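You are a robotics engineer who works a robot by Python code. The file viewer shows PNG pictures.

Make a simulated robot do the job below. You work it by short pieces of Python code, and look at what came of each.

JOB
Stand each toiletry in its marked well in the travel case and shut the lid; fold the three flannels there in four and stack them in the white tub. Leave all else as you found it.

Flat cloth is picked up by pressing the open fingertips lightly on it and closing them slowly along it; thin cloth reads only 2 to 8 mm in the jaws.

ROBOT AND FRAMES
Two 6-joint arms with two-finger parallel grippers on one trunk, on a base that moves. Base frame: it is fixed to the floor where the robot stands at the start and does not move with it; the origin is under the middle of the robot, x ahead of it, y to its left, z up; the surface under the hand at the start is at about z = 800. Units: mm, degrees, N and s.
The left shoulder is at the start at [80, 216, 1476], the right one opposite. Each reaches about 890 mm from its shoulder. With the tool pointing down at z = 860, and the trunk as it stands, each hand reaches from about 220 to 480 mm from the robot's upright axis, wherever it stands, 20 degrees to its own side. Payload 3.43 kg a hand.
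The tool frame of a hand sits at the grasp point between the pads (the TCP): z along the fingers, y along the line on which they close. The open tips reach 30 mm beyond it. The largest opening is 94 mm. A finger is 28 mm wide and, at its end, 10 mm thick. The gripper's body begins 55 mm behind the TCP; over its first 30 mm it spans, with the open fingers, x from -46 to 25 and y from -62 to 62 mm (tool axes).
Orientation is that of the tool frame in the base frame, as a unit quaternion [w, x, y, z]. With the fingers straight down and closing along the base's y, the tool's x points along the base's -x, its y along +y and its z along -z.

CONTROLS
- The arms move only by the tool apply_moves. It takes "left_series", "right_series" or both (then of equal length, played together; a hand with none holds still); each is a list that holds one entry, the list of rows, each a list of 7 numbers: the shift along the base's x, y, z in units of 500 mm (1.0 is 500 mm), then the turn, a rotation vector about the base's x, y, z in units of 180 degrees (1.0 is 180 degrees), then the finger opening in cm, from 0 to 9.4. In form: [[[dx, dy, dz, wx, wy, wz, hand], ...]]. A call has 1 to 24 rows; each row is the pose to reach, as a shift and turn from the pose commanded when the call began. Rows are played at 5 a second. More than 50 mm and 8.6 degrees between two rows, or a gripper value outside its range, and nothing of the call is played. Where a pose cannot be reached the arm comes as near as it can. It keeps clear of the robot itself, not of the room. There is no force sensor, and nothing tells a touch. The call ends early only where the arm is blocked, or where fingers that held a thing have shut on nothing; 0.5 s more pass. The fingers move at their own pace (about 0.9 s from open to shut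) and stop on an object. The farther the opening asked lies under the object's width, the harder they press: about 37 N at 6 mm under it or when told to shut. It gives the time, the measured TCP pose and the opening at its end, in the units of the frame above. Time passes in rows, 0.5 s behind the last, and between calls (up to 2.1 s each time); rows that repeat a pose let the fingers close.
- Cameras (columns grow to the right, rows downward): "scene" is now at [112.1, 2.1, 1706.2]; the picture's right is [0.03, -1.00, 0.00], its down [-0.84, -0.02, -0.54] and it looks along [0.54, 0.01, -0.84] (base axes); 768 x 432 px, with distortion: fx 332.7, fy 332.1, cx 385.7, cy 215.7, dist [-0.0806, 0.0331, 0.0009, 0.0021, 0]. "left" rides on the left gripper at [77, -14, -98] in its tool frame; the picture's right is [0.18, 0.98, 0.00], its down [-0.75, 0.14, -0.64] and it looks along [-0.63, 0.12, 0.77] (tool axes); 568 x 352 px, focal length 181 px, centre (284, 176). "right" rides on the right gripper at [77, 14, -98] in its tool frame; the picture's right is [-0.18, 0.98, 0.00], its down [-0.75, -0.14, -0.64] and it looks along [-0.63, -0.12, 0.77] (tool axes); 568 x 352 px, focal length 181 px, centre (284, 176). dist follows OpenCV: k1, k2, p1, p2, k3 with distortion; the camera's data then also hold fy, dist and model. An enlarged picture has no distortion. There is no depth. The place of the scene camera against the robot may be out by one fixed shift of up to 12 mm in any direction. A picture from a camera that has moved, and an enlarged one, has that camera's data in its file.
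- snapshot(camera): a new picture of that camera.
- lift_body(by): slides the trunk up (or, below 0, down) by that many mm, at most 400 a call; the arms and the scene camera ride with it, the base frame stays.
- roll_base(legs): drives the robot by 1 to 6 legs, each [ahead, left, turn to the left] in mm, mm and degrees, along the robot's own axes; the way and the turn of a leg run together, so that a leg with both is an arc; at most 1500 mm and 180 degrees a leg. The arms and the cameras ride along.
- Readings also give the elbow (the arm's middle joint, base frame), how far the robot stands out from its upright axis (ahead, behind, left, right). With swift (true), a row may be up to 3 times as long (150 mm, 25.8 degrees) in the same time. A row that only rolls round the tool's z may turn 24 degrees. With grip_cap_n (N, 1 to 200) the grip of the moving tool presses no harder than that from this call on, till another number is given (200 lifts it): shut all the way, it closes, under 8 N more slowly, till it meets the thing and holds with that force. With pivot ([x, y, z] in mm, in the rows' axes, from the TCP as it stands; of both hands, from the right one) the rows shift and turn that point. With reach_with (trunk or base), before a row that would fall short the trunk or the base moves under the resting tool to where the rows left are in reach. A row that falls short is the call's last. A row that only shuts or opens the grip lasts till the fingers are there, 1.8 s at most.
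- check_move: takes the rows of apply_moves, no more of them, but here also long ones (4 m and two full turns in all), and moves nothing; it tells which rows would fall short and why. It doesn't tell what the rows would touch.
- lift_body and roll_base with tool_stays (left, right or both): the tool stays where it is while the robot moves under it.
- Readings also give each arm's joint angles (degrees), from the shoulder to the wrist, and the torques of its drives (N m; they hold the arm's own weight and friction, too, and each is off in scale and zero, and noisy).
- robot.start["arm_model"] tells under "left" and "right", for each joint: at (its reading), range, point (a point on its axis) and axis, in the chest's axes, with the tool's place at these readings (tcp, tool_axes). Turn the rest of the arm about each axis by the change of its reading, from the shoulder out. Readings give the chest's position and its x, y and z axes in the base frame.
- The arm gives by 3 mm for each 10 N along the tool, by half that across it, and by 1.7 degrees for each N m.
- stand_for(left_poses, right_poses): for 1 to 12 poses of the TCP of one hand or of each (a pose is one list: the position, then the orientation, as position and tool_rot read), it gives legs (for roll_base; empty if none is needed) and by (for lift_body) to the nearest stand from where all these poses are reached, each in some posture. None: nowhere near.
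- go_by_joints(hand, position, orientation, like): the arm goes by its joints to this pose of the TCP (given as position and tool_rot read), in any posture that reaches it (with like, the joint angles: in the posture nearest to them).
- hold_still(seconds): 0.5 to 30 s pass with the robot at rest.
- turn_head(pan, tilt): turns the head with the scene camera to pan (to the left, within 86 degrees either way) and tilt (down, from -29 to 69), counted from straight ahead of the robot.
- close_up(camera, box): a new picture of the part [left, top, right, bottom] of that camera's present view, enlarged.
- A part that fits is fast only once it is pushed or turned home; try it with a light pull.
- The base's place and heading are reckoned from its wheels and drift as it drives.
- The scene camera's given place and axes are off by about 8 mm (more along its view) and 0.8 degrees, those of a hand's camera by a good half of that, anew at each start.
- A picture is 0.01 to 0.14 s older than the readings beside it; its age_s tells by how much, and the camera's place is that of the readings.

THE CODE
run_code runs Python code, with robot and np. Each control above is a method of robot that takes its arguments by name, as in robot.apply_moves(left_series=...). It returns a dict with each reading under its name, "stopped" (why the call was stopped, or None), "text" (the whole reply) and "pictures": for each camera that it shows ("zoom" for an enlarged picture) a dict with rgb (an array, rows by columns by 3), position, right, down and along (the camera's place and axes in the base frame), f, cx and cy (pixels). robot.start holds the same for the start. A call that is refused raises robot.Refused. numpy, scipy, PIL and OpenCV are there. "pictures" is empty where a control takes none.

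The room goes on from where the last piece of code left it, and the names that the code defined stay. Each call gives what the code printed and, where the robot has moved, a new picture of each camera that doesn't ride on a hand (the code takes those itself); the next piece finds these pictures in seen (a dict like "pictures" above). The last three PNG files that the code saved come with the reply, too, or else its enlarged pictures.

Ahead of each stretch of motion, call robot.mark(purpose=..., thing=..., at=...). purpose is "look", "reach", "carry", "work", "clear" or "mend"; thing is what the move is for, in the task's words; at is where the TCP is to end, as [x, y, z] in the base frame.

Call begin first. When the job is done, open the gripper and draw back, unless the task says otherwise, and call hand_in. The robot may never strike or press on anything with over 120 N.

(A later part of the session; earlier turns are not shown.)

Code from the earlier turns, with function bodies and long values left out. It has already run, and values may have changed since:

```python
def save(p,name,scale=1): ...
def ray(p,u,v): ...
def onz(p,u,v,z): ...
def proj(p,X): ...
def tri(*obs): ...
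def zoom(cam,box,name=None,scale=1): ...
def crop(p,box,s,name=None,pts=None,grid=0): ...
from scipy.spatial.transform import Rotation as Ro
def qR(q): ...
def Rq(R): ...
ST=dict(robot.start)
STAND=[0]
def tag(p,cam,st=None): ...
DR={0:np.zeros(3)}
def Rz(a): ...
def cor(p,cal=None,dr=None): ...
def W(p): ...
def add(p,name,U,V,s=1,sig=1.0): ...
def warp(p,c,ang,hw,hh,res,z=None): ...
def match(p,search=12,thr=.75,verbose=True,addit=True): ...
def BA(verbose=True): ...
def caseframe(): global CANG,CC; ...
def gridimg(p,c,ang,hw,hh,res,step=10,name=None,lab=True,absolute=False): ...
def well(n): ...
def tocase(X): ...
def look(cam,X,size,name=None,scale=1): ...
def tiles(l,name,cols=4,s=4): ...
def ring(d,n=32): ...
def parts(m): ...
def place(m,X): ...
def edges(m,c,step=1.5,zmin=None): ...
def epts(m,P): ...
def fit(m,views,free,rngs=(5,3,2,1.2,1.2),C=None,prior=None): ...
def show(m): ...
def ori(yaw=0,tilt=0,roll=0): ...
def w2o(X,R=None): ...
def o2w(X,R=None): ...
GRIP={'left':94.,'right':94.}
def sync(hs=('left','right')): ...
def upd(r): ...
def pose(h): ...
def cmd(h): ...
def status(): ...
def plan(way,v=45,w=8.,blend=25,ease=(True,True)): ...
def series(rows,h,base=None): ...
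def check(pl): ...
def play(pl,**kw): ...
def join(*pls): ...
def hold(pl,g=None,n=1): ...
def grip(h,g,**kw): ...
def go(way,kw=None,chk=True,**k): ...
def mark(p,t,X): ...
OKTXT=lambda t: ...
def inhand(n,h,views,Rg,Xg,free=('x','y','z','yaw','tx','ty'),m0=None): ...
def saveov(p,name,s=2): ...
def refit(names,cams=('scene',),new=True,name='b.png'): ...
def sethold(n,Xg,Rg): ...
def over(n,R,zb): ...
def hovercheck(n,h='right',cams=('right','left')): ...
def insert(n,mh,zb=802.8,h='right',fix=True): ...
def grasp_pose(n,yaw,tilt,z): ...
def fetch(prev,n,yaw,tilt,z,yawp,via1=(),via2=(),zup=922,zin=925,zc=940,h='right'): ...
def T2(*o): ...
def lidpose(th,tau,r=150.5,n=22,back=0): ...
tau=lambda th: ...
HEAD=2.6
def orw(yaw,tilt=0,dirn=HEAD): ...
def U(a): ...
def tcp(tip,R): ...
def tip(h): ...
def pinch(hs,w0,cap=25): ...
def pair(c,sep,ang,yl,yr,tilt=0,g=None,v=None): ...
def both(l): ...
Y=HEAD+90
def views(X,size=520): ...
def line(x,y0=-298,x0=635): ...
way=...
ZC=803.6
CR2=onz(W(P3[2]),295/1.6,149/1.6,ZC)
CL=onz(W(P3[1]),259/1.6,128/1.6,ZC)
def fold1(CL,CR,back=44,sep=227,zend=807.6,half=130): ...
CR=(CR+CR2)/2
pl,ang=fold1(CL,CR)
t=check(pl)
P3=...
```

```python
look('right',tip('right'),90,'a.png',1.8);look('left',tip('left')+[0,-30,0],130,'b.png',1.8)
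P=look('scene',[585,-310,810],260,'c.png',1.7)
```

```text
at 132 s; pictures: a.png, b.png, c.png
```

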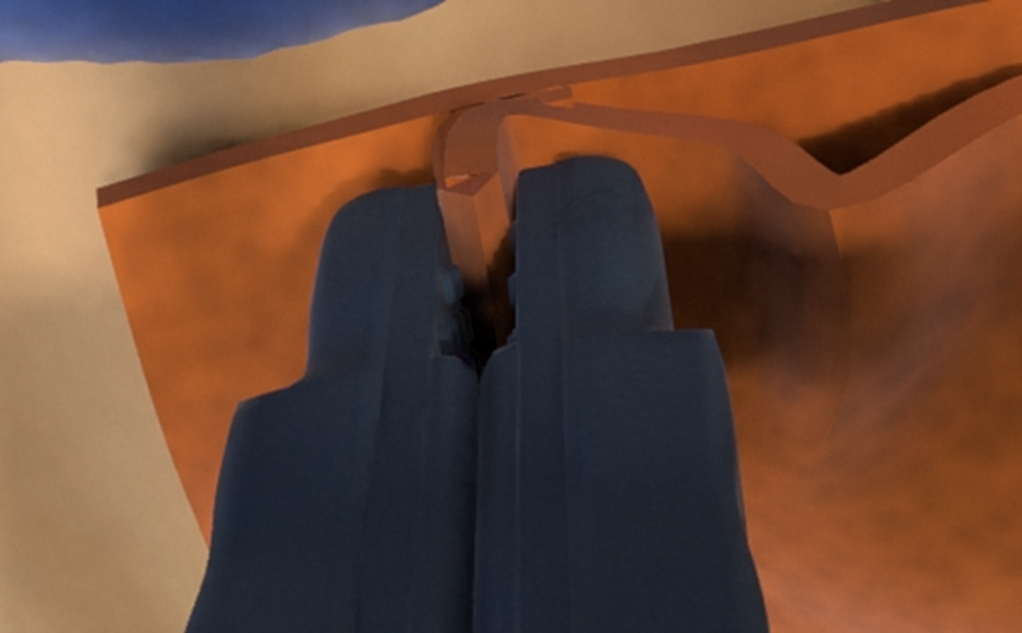

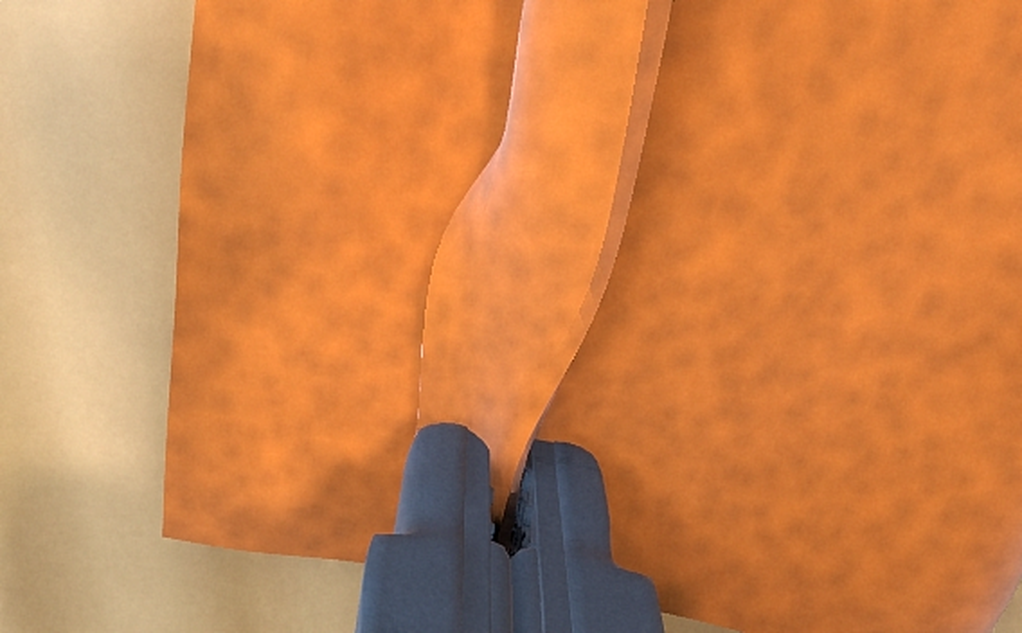

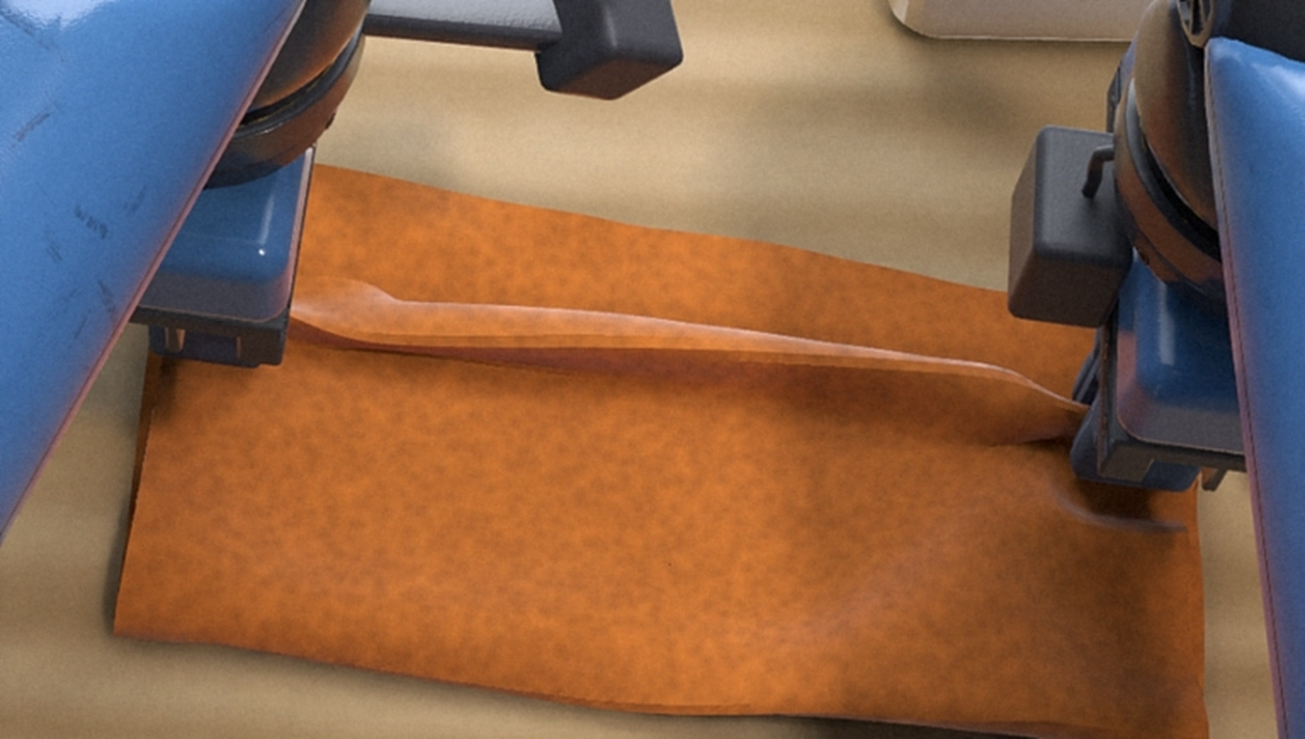

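```python
n=U(ang);tr=cmd('right')[0]+[0,0,-30];Rv=ori(ang+90);Rt_=orw(ang+90,22,ang);Rm=orw(ang+90,10,ang)
mark('mend','orange flannel',cmd('right')[0]+5*n)
go({'right':[(tcp(tr+13*n+[0,0,18],Rt_),Rt_,None,12),(tcp(tr+8*n+[0,0,5],Rt_),Rt_,None,8),(tcp(tr+5*n,Rv),Rv,None,8)]},blend=2)
status();look('right',tip('right'),130,'a.png',1.6)
```

```text
left [ 591.2 -200.3  838.3] err [0.4 0.6 0.7] [-0.2  0.   0.2] w 4.2 j [-26.7, 12.6, 0.0, 83.6, 0.2, -96.0, 109.5]
right [ 578.4 -426.3  840.8] err [0.8 1.3 3.2] [-0.2 -0.5  0.1] w 4.5 j [-1.7, 1.0, 0.0, 98.4, -0.2, -98.9, -81.1]
t 134.1 chest [123.8, -240.2, 1391.7]
at 134 s; pictures: scene, a.png
```

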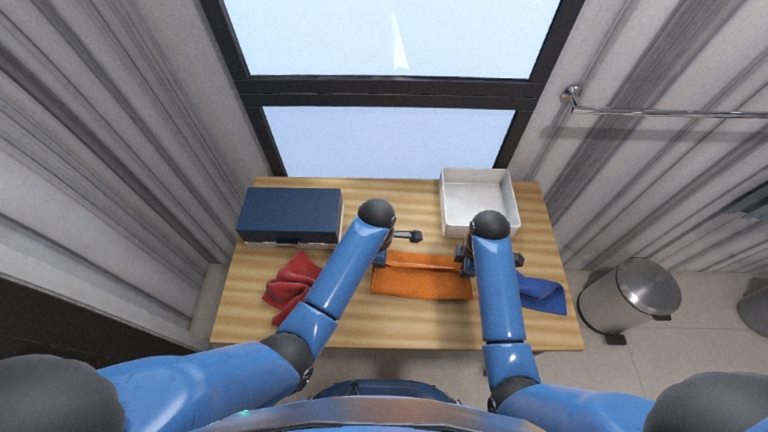

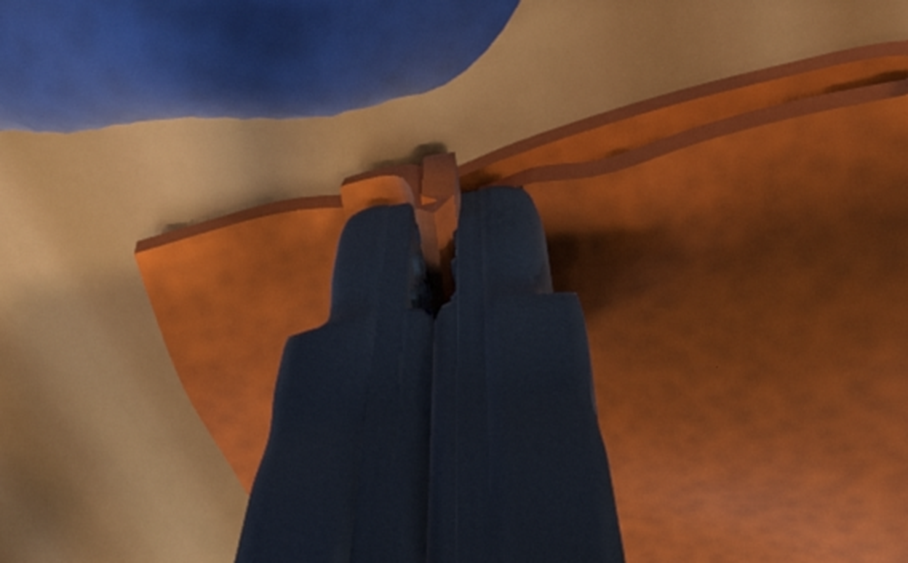

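```python
def unpinch(spec,steps=4):
    """spec: hand -> (direction of the outer finger, final opening, fingertip height at the end)"""
    pl={}
    for h,(n,w,z) in spec.items():
        X,R=cmd(h);rows=[];z0=(X+R.apply([0,0,30]))[2]
        for k in range(1,steps+1):
            wk=4.5+(w-4.5)*k/steps;rows.append((X+n*(wk-4.5)/2+[0,0,(z-z0)],R,wk))
        pl[h]=rows
    return play(pl)
mark('work','orange flannel',cmd('right')[0]+15*n)
unpinch({'left':(n,38,807.6),'right':(n,36,808.2)});status()
look('left',tip('left'),200,'b.png',1.6);look('right',tip('right'),200,'c.png',1.6);P=look('scene',[565,-310,810],330,'a.png',1.7)
```

```text
left [ 607.2 -201.1  837.9] err [-0.3  1.2  0.3] [0.  0.2 0.2] w 37.9 j [-26.1, 15.1, 0.0, 80.0, 0.0, -95.3, 108.9]
right [ 593.4 -427.3  838.3] err [0.1 1.5 0.1] [-0.1 -0.1  0.1] w 35.5 j [-1.3, 3.5, 0.0, 95.1, -0.1, -98.6, -81.4]
t 135.6 chest [124.6, -240.2, 1391.7]
at 136 s; pictures: scene, b.png, c.png, a.png
```

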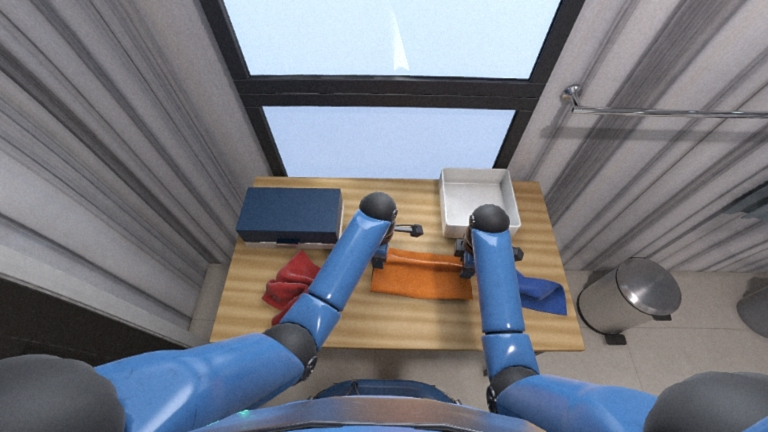

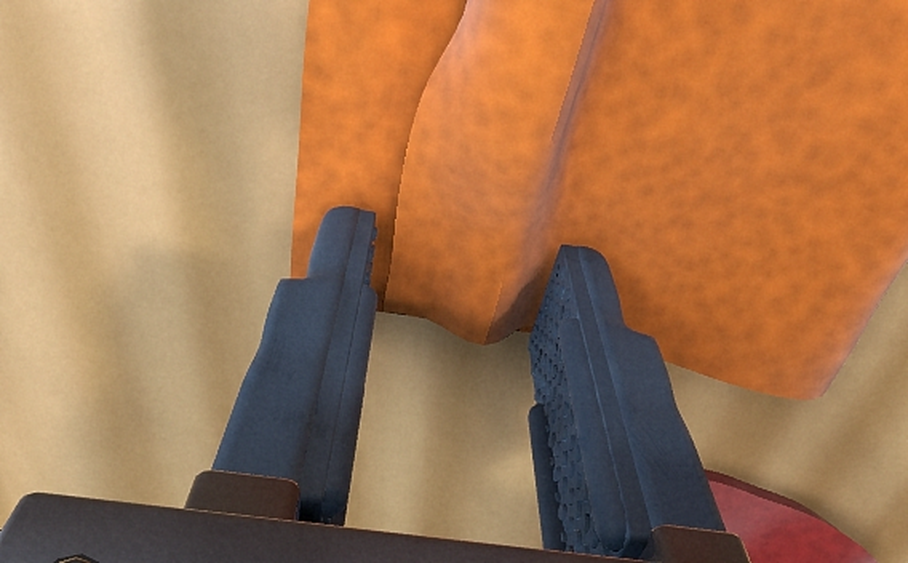

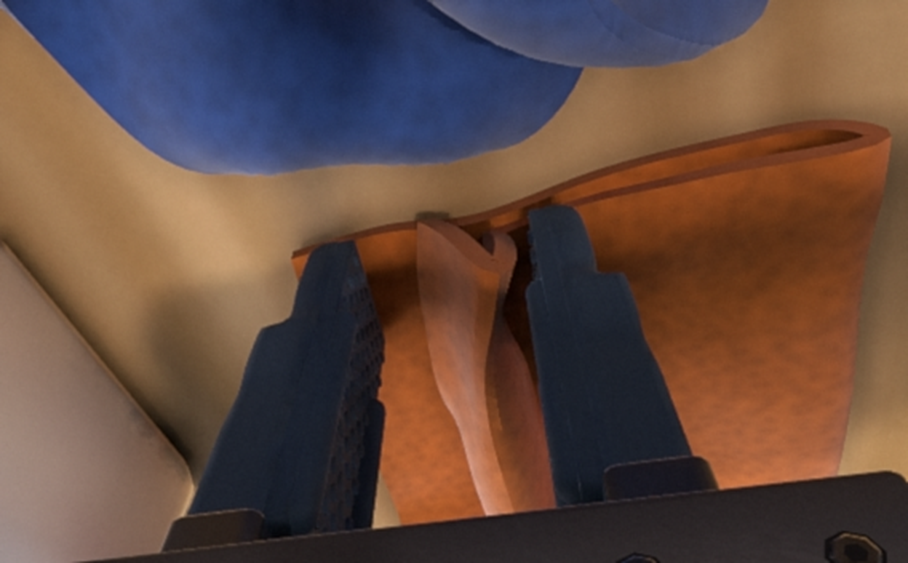

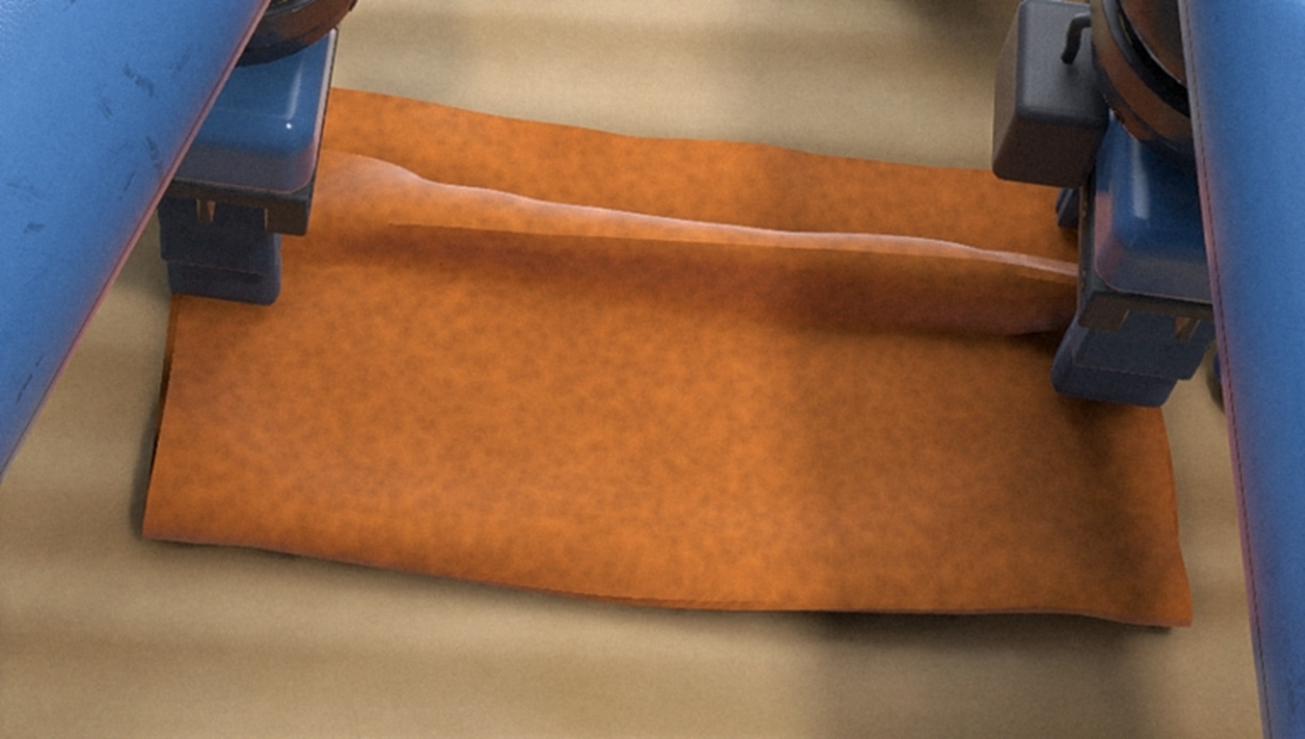

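```python
status()
Pl=look('left',tip('left'),200,'b.png',1.6);Pr=look('right',tip('right'),200,'c.png',1.6)
n=U(ang);e=U(ang+90)
for h,p,pts in(('left',Pl,dict(flapc=(386,311,808),flap2=(398,200,808),flap3=(425,85,808),far=(293,270,803.6),far2=(308,0,803.6),fold=(820,395,806))),
               ('right',Pr,dict(flapc=(418,222,808),flap2=(425,330,808),far=(293,258,803.6),fold=(888,132,806)))):
    t_=tip(h);print(h,t_.round(1),{k:(round(float((onz(W(p),u/1.6,v/1.6,z)-t_)@n),1),round(float((onz(W(p),u/1.6,v/1.6,z)-t_)@e),1)) for k,(u,v,z) in pts.items()})
```

```text
left [ 607.2 -201.1  837.9] err [-0.3  1.2  0.3] [0.  0.2 0.2] w 37.9 j [-26.1, 15.1, 0.0, 80.0, 0.0, -95.3, 108.9]
right [ 593.4 -427.3  838.3] err [0.1 1.5 0.1] [-0.1 -0.1  0.1] w 35.5 j [-1.3, 3.5, 0.0, 95.1, -0.1, -98.6, -81.4]
t 135.6 chest [124.6, -240.2, 1391.7]
left [ 607.1 -201.1  807.9] {'flapc': (14.3, 10.3), 'flap2': (15.4, -17.4), 'flap3': (13.8, -40.7), 'far': (36.1, 6.2), 'far2': (35.8, -49.5), 'fold': (-97.4, 16.8)}
right [ 593.5 -427.4  808.3] {'flapc': (5.1, -15.6), 'flap2': (9.3, 11.5), 'far': (35.0, -9.8), 'fold': (-87.2, -17.2)}
at 136 s; pictures: b.png, c.png
```

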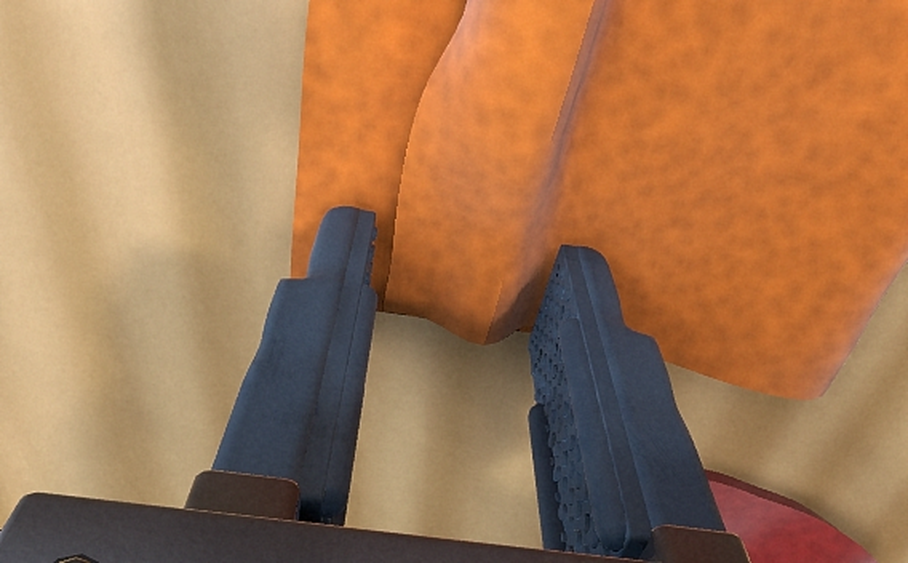

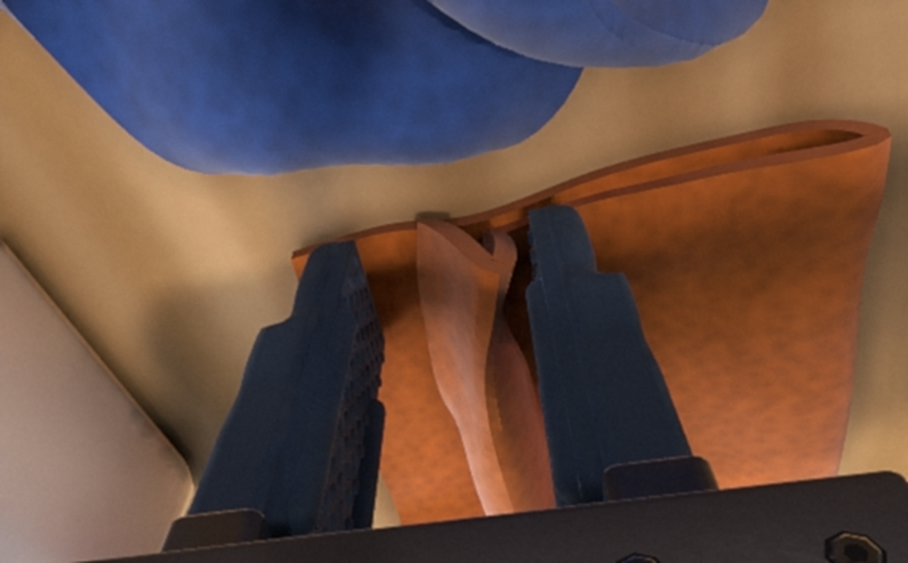

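```python
mark('mend','orange flannel',cmd('right')[0])
way={}
for h,s,w in(('left',-7,24),('right',-12,22)):
    X,R=cmd(h);X=np.r_[X[:2],835.6]
    way[h]=[(X+[0,0,23],None,None,20),(X+s*n+[0,0,23],None,w,6),(X+s*n+[0,0,4],None,None,10),(X+s*n,None,None,5)]
go(way,blend=3);status()
def spread(spec,steps=4):
    """hand -> (direction of the outer finger, travel of it, side shift); the inner finger stands still"""
    pl={}
    for h,(n,d,side) in spec.items():
        X,R=cmd(h);w0=max(GRIP[h],4.5)
        pl[h]=[(X+(n*d/2+side)*k/steps,R,w0+d*k/steps) for k in range(1,steps+1)]
    return play(pl)
spread({'left':(n,19,1.5*e),'right':(n,27,-1.5*e)});status()
look('left',tip('left'),200,'b.png',1.6);look('right',tip('right'),200,'c.png',1.6);P=look('scene',[565,-310,810],330,'a.png',1.7)
```

```text
left [ 600.5 -200.7  837.1] err [-0.   1.   1.5] [-0.1 -0.1  0.2] w 23.4 j [-26.3, 14.1, 0.0, 81.3, 0.0, -95.3, 109.1]
right [ 581.6 -426.8  837.3] err [0.3 1.1 1.7] [-0.1 -0.1  0.1] w 20.8 j [-1.5, 1.8, 0.0, 96.9, -0.1, -98.6, -81.2]
t 137.6 chest [123.6, -240.0, 1391.8]
left [ 609.1 -200.1  837.1] err [-1.   0.9  1.5] [ 0.2 -0.   0.2] w 43.4 j [-25.9, 15.5, 0.0, 79.3, -0.2, -94.8, 108.7]
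right [ 594.  -429.3  836.9] err [-0.6  1.2  1.3] [-0.  -0.2  0.1] w 48.6 j [-1.0, 3.8, 0.0, 94.5, 0.0, -98.2, -81.8]
t 138.9 chest [123.3, -240.1, 1391.7]
at 139 s; pictures: scene, b.png, c.png, a.png
```

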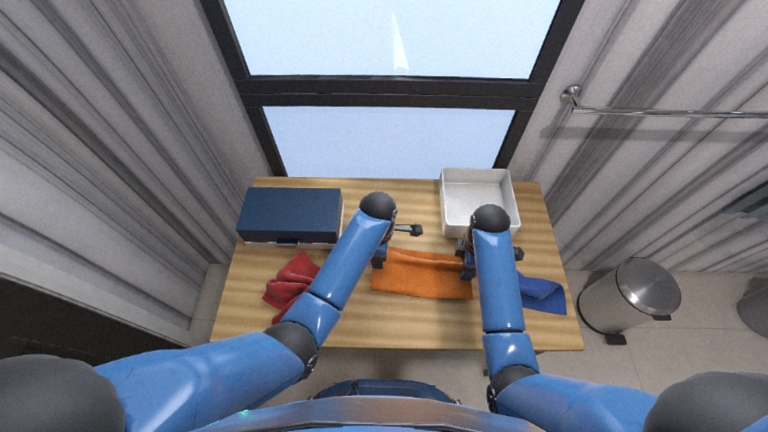

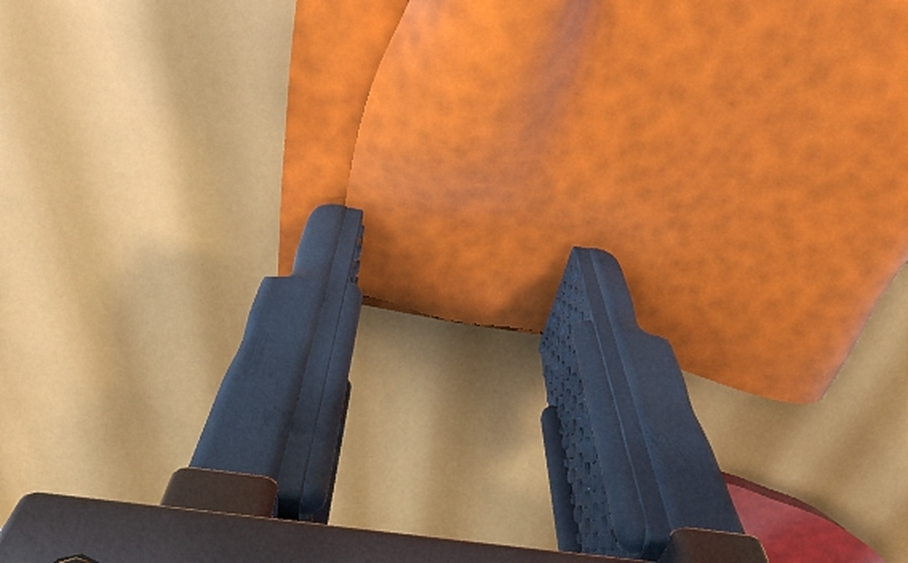

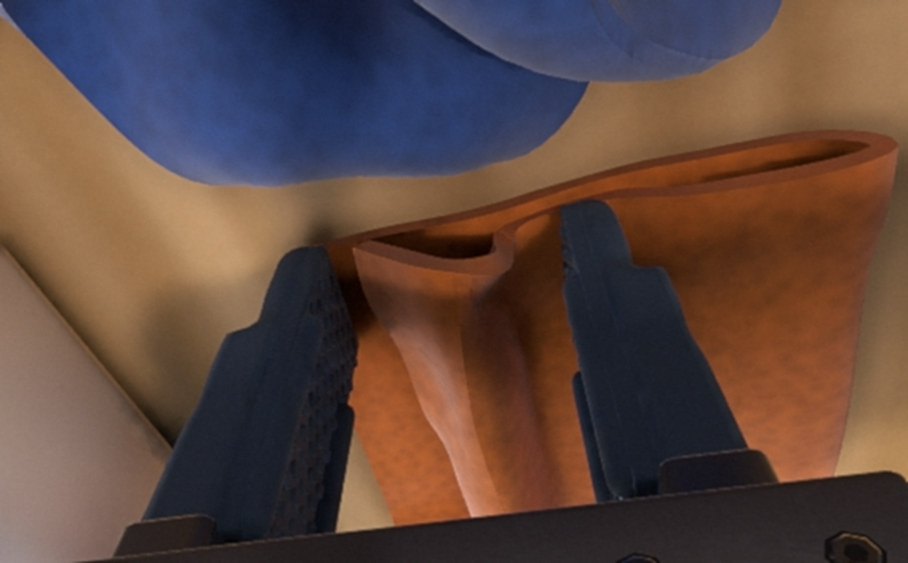

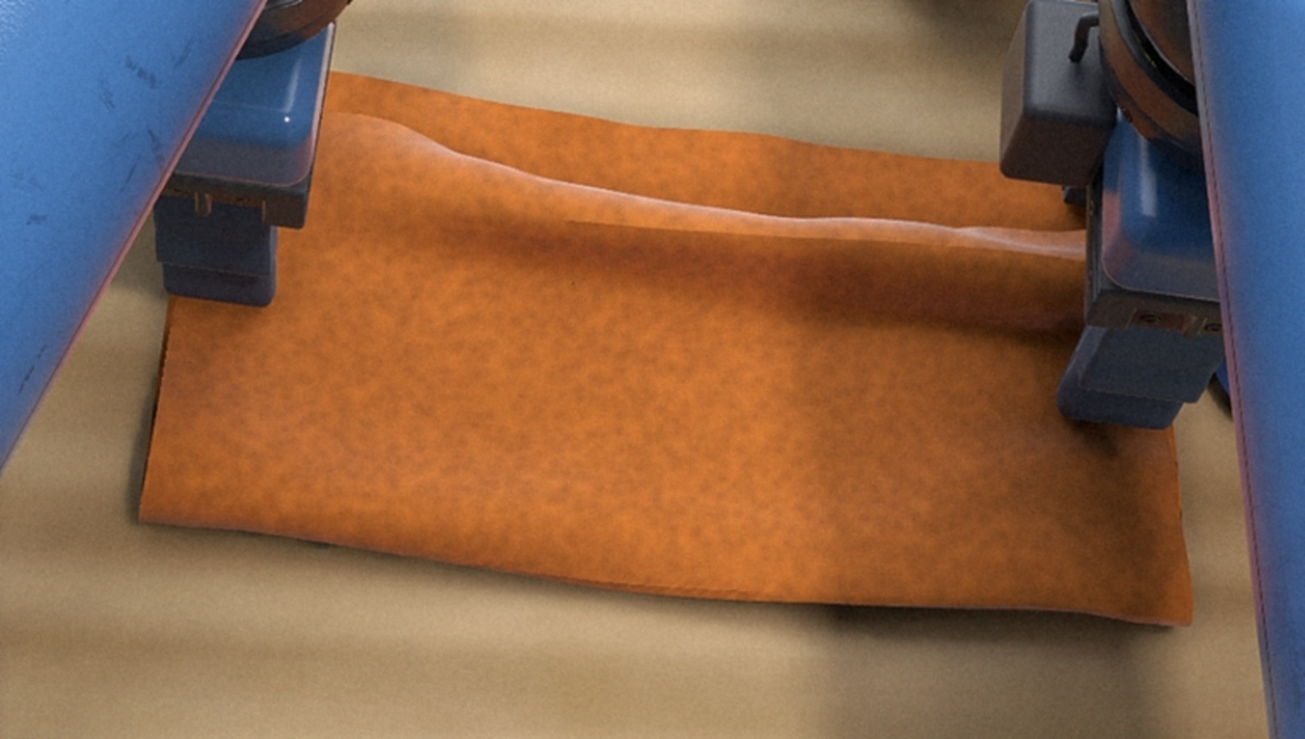

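```python
Pr=look('right',tip('right')+[0,60,0],260,'b.png',2)
Pl=look('left',tip('left')+[0,-60,0],260,'c.png',2)
gridimg(W(P),[565,-315,808],0,160,100,.25,20,'a.png',absolute=True)
```

```text
at 139 s; pictures: b.png, c.png, a.png
```

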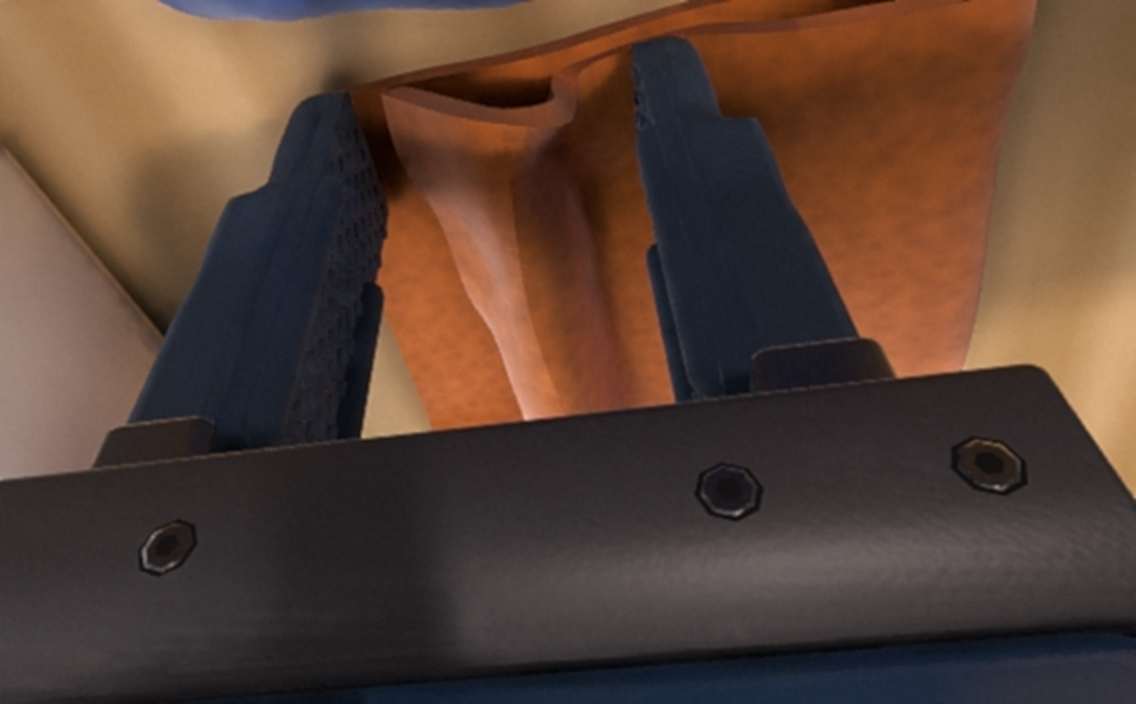

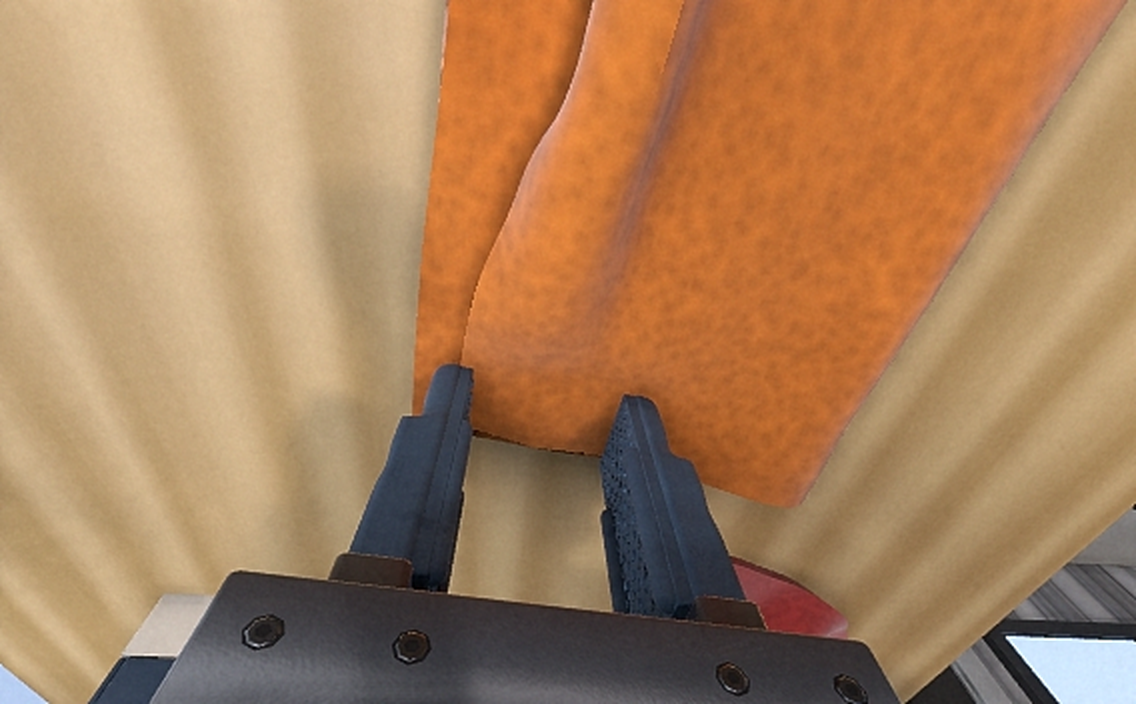

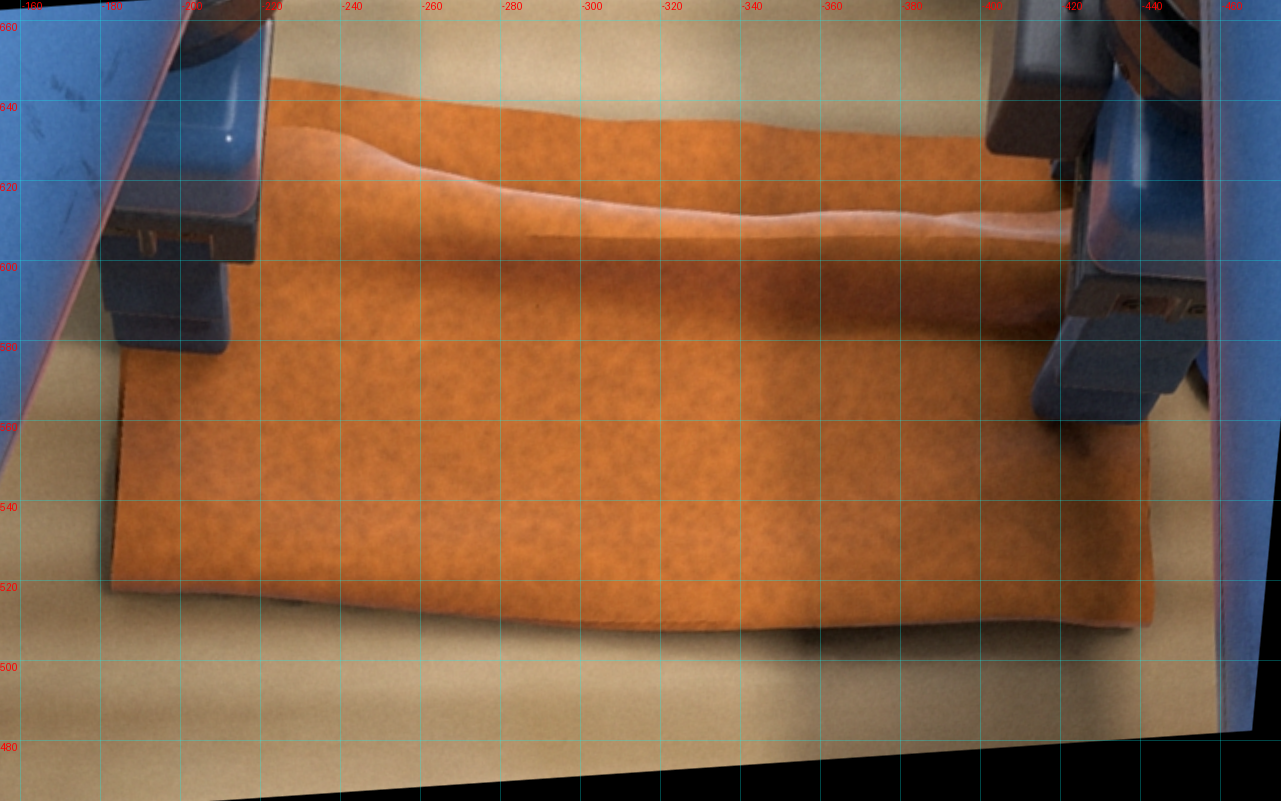

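```python
XR,RR=cmd('right');XL,RL=cmd('left');c=np.array([584,-318,836.])
mark('mend','orange flannel',c)
ok=go({'right':[(XR+[0,0,30],None,None,25),(c+[-4,0,28],None,20),(c+[0,0,5],None,None,12),(c,None,None,5)],
       'left':[(XL+[0,0,30],None,None),([555,-110,885],ori(35,5),44),([535,-85,895],ori(15,8)),([535,-85,895],ori(15,8))]},blend=8);status()
if ok:
    spread({'right':(n,26,0*e)},5);status()
    look('right',tip('right'),260,'c.png',1.6);P=look('scene',[565,-310,810],330,'a.png',1.7);look('left',[570,-300,805],300,'b.png',1.6)
```

```text
left [534.7 -83.9 895.5] err [-0.3  1.1  0.5] [0.1 0.  0.1] w 43.4 j [-15.1, -4.4, 0.0, 113.8, -3.8, -102.3, 26.3]
right [ 584.2 -316.5  838.4] err [0.2 1.5 2.4] [-0.2 -0.1  0.1] w 19.7 j [-17.8, 6.0, 0.0, 92.1, -0.2, -98.1, -64.9]
t 141.7 chest [123.8, -240.2, 1391.9]
left [534.5 -83.8 895.4] err [-0.5  1.2  0.4] [0.1 0.  0.1] w 43.4 j [-15.1, -4.4, 0.0, 113.9, -3.8, -102.3, 26.4]
right [ 596.7 -317.6  838.3] err [-0.3  1.4  2.3] [-0.2 -0.3  0.2] w 45.1 j [-17.0, 7.7, 0.0, 90.0, -0.2, -97.4, -65.8]
t 143.0 chest [123.7, -240.0, 1391.7]
at 143 s; pictures: scene, c.png, a.png, b.png
```

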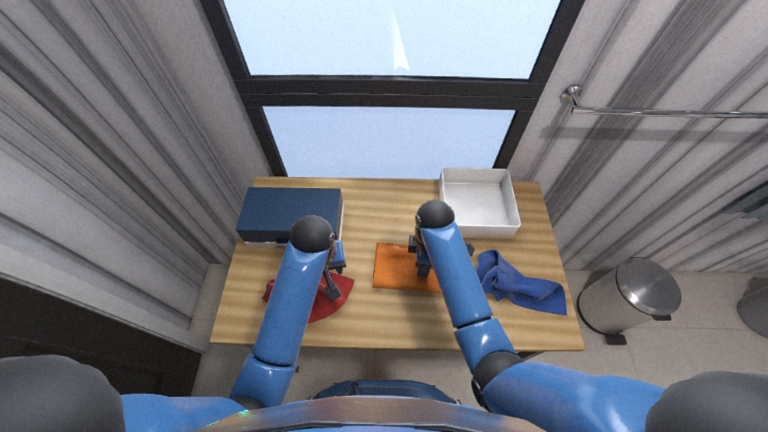

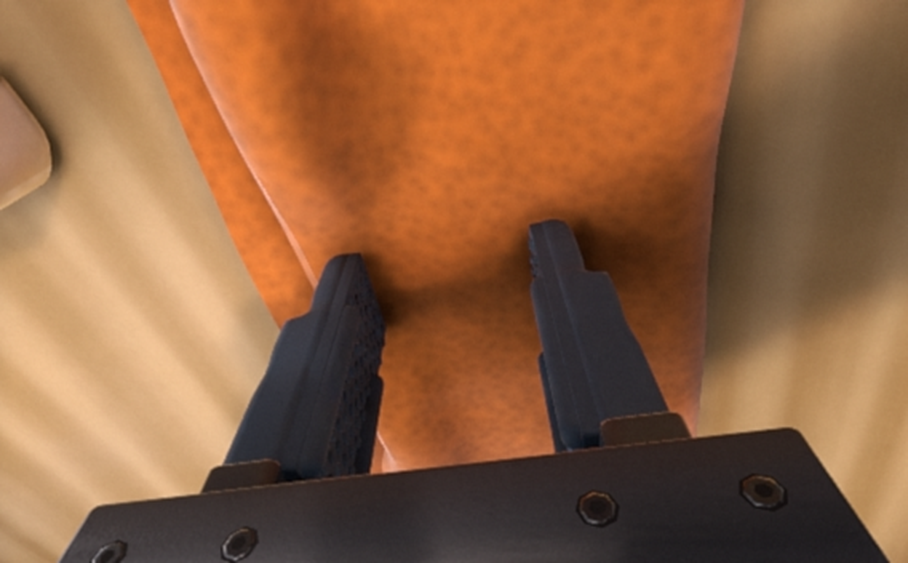

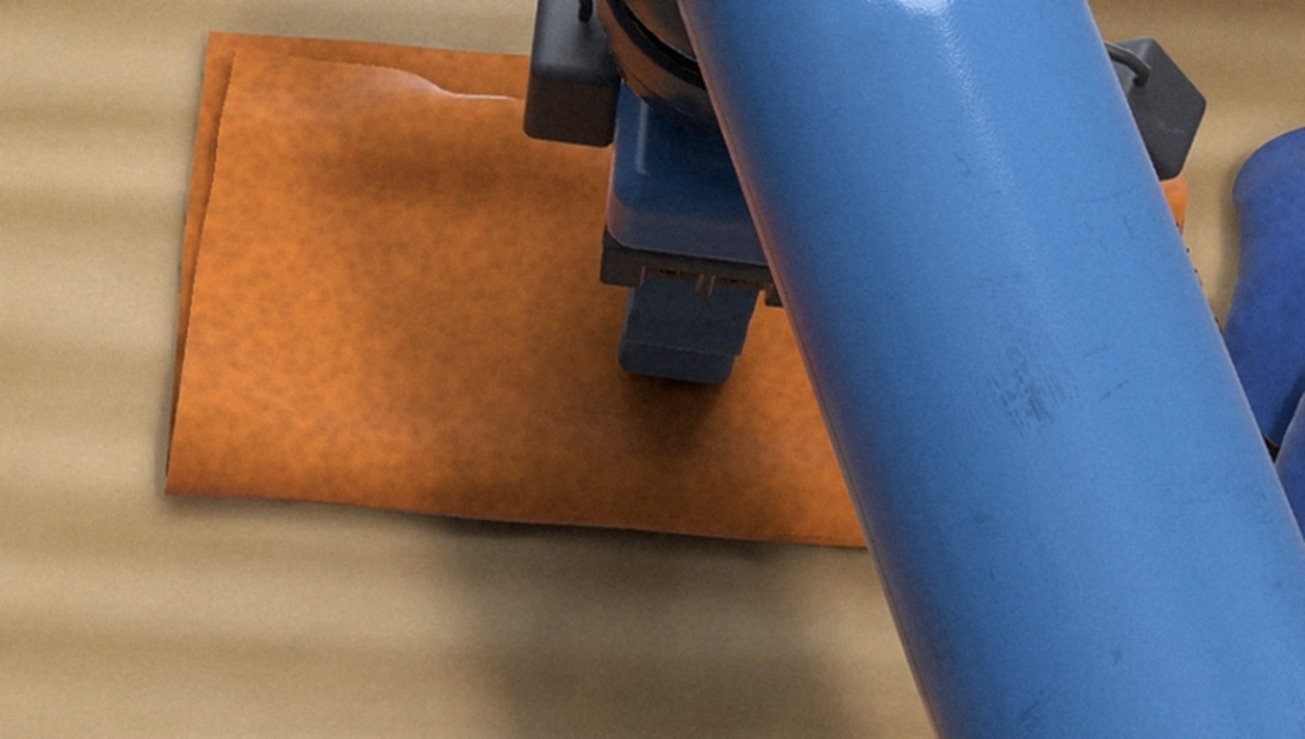

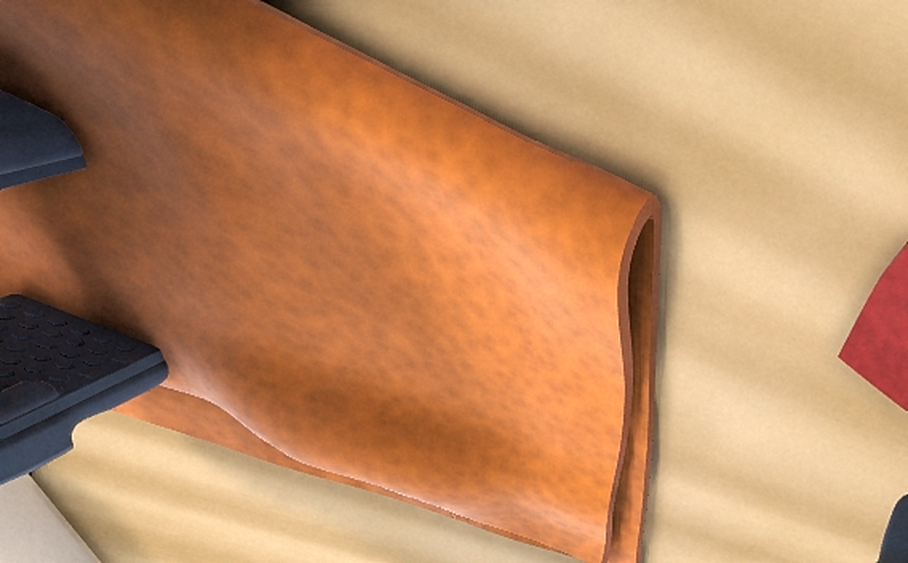

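```python
Pc=W(P)
q={k:onz(Pc,u/1.7,v/1.7,z) for k,(u,v,z) in dict(farL=(208,32,803.6),farM=(525,55,803.6),topL=(235,53,809),foldL=(166,494,803),foldM=(700,537,803),foldM2=(860,547,803),farR=(1187,182,808)).items()}
for k in q: print(k,q[k].round(1))
def armpts(h,X,R,base,shz=1391.7):
    s=np.r_[base[:2],shz]+Rz(base[2])@np.array([79.6,215.7*(1 if h=='left' else -1),0]);Wr=X-R.apply([0,0,205])
    d=Wr-s;r=np.hypot(*d[:2]);D=np.linalg.norm(d)
    if D>682: return None
    th=np.arctan2(r,-d[2])-np.arccos((364**2+D*D-320**2)/(2*364*D));u=np.r_[d[:2]/r,0]
    E=s+364*(np.sin(th)*u+[0,0,-np.cos(th)]);f=(Wr-E)/320;el=np.arcsin(f[2])+np.radians(6.65);fa=np.cos(el)*u+[0,0,np.sin(el)]
    j5=np.degrees(np.arccos(fa@R.apply([0,0,1])))
    pts=[(Wr-fa*t,52) for t in np.linspace(0,220,8)]+[(E,60),(Wr,58)]+[(X+R.apply([0,0,-t]),42) for t in(120,160)]
    pts+=[(X+R.apply(v),r_) for v,r_ in[((0,25,-80),27),((0,-25,-80),27),((-30,0,-85),22),((-32,0,-115),22),((77,14*(1 if h=='right' else -1),-105),24),((0,0,-30),22),((0,0,15),16)]]
    return dict(pts=pts,D=D,j5=j5,th=np.degrees(th))
def clearance(L,Rr,base,shz=1391.7):
    a,b=armpts('left',L[0],L[1],base,shz),armpts('right',Rr[0],Rr[1],base,shz)
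    if a is None or b is None: return 'out of reach',a is None,b is None
    return dict(gap=round(min(np.linalg.norm(p-q)-r-s for p,r in a['pts'] for q,s in b['pts'])),D=(round(a['D']),round(b['D'])),j5=(round(a['j5']),round(b['j5'])))
def spine(c,sep,ang,tl,tr,fwd=0,g=None,v=None):
    """tips on a line through c; ang points from the left tip to the right tip; each hand leans in by tl, tr; fwd leans both about that line"""
    c=np.array(c,float);d=U(ang)*sep/2;F=Ro.from_rotvec(np.radians(fwd)*U(ang));Rl,Rr=F*ori(ang,tl),F*ori(ang+180,tr)
    x=() if v is None else (v,)
    return (tcp(c-d,Rl),Rl,g)+x,(tcp(c+d,Rr),Rr,g)+x
for by in(-350,-400,-450):
  for tl,tr in((12,12),(20,5),(25,8),(30,5)):
    b=np.array([125,by,2.6]);print(by,tl,tr,clearance(*spine([582,-315,806],84,-3,tl,tr),b),clearance(*spine([582,-315,925],84,-15,tl,tr),b))
  print(' tub',clearance(*spine([850,-464,990],84,-88,14,14,22),b),clearance(*spine([735,-464,815],84,-88,14,14,18),b))
```

```text
farL [ 657.6 -188.6  803.6]
farM [ 656.6 -274.9  803.6]
topL [ 648.9 -196.7  809. ]
foldL [ 526.9 -188.5  803. ]
foldM [ 524.9 -322.6  803. ]
foldM2 [ 525.  -362.5  803. ]
farR [ 628.8 -450.2  808. ]
-350 12 12 {'gap': -16, 'D': (497, 629), 'j5': (87, 97)} {'gap': 18, 'D': (414, 560), 'j5': (108, 118)}
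-350 20 5 {'gap': -10, 'D': (485, 607), 'j5': (79, 95)} {'gap': 22, 'D': (395, 539), 'j5': (99, 116)}
-350 25 8 {'gap': 6, 'D': (480, 616), 'j5': (74, 96)} {'gap': 35, 'D': (386, 548), 'j5': (93, 117)}
-350 30 5 {'gap': 13, 'D': (478, 607), 'j5': (69, 95)} {'gap': 38, 'D': (380, 539), 'j5': (86, 116)}
 tub {'gap': 37, 'D': (643, 586), 'j5': (75, 90)} {'gap': 37, 'D': (635, 579), 'j5': (63, 76)}
-400 12 12 {'gap': -2, 'D': (481, 650), 'j5': (87, 93)} {'gap': 26, 'D': (398, 582), 'j5': (108, 115)}
-400 20 5 {'gap': 4, 'D': (469, 628), 'j5': (78, 92)} {'gap': 31, 'D': (379, 562), 'j5': (98, 113)}
-400 25 8 {'gap': 23, 'D': (464, 637), 'j5': (72, 92)} {'gap': 47, 'D': (370, 570), 'j5': (92, 114)}
-400 30 5 {'gap': 31, 'D': (462, 628), 'j5': (66, 92)} {'gap': 50, 'D': (364, 562), 'j5': (84, 113)}
 tub {'gap': 37, 'D': (626, 587), 'j5': (79, 88)} {'gap': 37, 'D': (618, 581), 'j5': (66, 74)}
-450 12 12 {'gap': 12, 'D': (470, 674), 'j5': (86, 85)} {'gap': 29, 'D': (387, 607), 'j5': (108, 111)}
-450 20 5 {'gap': 17, 'D': (458, 653), 'j5': (77, 86)} {'gap': 31, 'D': (368, 589), 'j5': (98, 109)}
-450 25 8 {'gap': 39, 'D': (453, 662), 'j5': (70, 86)} {'gap': 48, 'D': (360, 596), 'j5': (91, 110)}
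-450 30 5 {'gap': 46, 'D': (451, 653), 'j5': (63, 86)} {'gap': 52, 'D': (354, 589), 'j5': (84, 109)}
 tub {'gap': 37, 'D': (613, 593), 'j5': (82, 86)} {'gap': 37, 'D': (605, 587), 'j5': (69, 72)}
at 143 s; pictures: none, as the robot has not moved
```

```python
XR,RR=cmd('right');E=np.array([640,-385,895.]);mark('reach','orange flannel',E)
ok=go({'right':[(XR+[0,0,25],None,None,25),(E,ori(150,3),48)]},blend=10)
if ok:
    b=ST['robot x, y, heading'];d=Rz(-b[2])@np.array([128-b[0],-430-b[1],0])
    r=robot.roll_base(legs=[[round(d[0],1),round(d[1],1),0]],tool_stays='right');upd(r);print(r['text'][-200:])
    STAND[0]=3;DR[3]=DR[2].copy();sync();status()
    F3=look('scene',[620,-350,800],900,'a.png',1.8);R3=look('right',[570,-320,805],380,'b.png',1.6);L3=look('left',[590,-300,805],380,'c.png',1.6)
```

```text
2.6]
stands out: [600.0, 400.0, 370.0, 360.0]
chest position: [128.7, -424.4, 1391.7]
chest axes: [[0.999, 0.0446, -0.0001], [-0.0446, 0.999, 0.001], [0.0001, -0.001, 1.0]]
head pan, tilt: [1.5, 57.3]
left [ 539.2 -267.8  895.3] err [0. 0. 0.] [0. 0. 0.] w 43.4 j [-15.1, -4.4, 0.0, 113.9, -3.9, -102.4, 26.4]
right [ 639.9 -379.4  894.7] err [0. 0. 0.] [0. 0. 0.] w 48.2 j [-27.7, 23.7, 0.0, 77.4, 2.6, -102.4, -118.8]
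t 149.7 chest [128.7, -424.4, 1391.7]
at 150 s; pictures: scene, a.png, b.png, c.png
```

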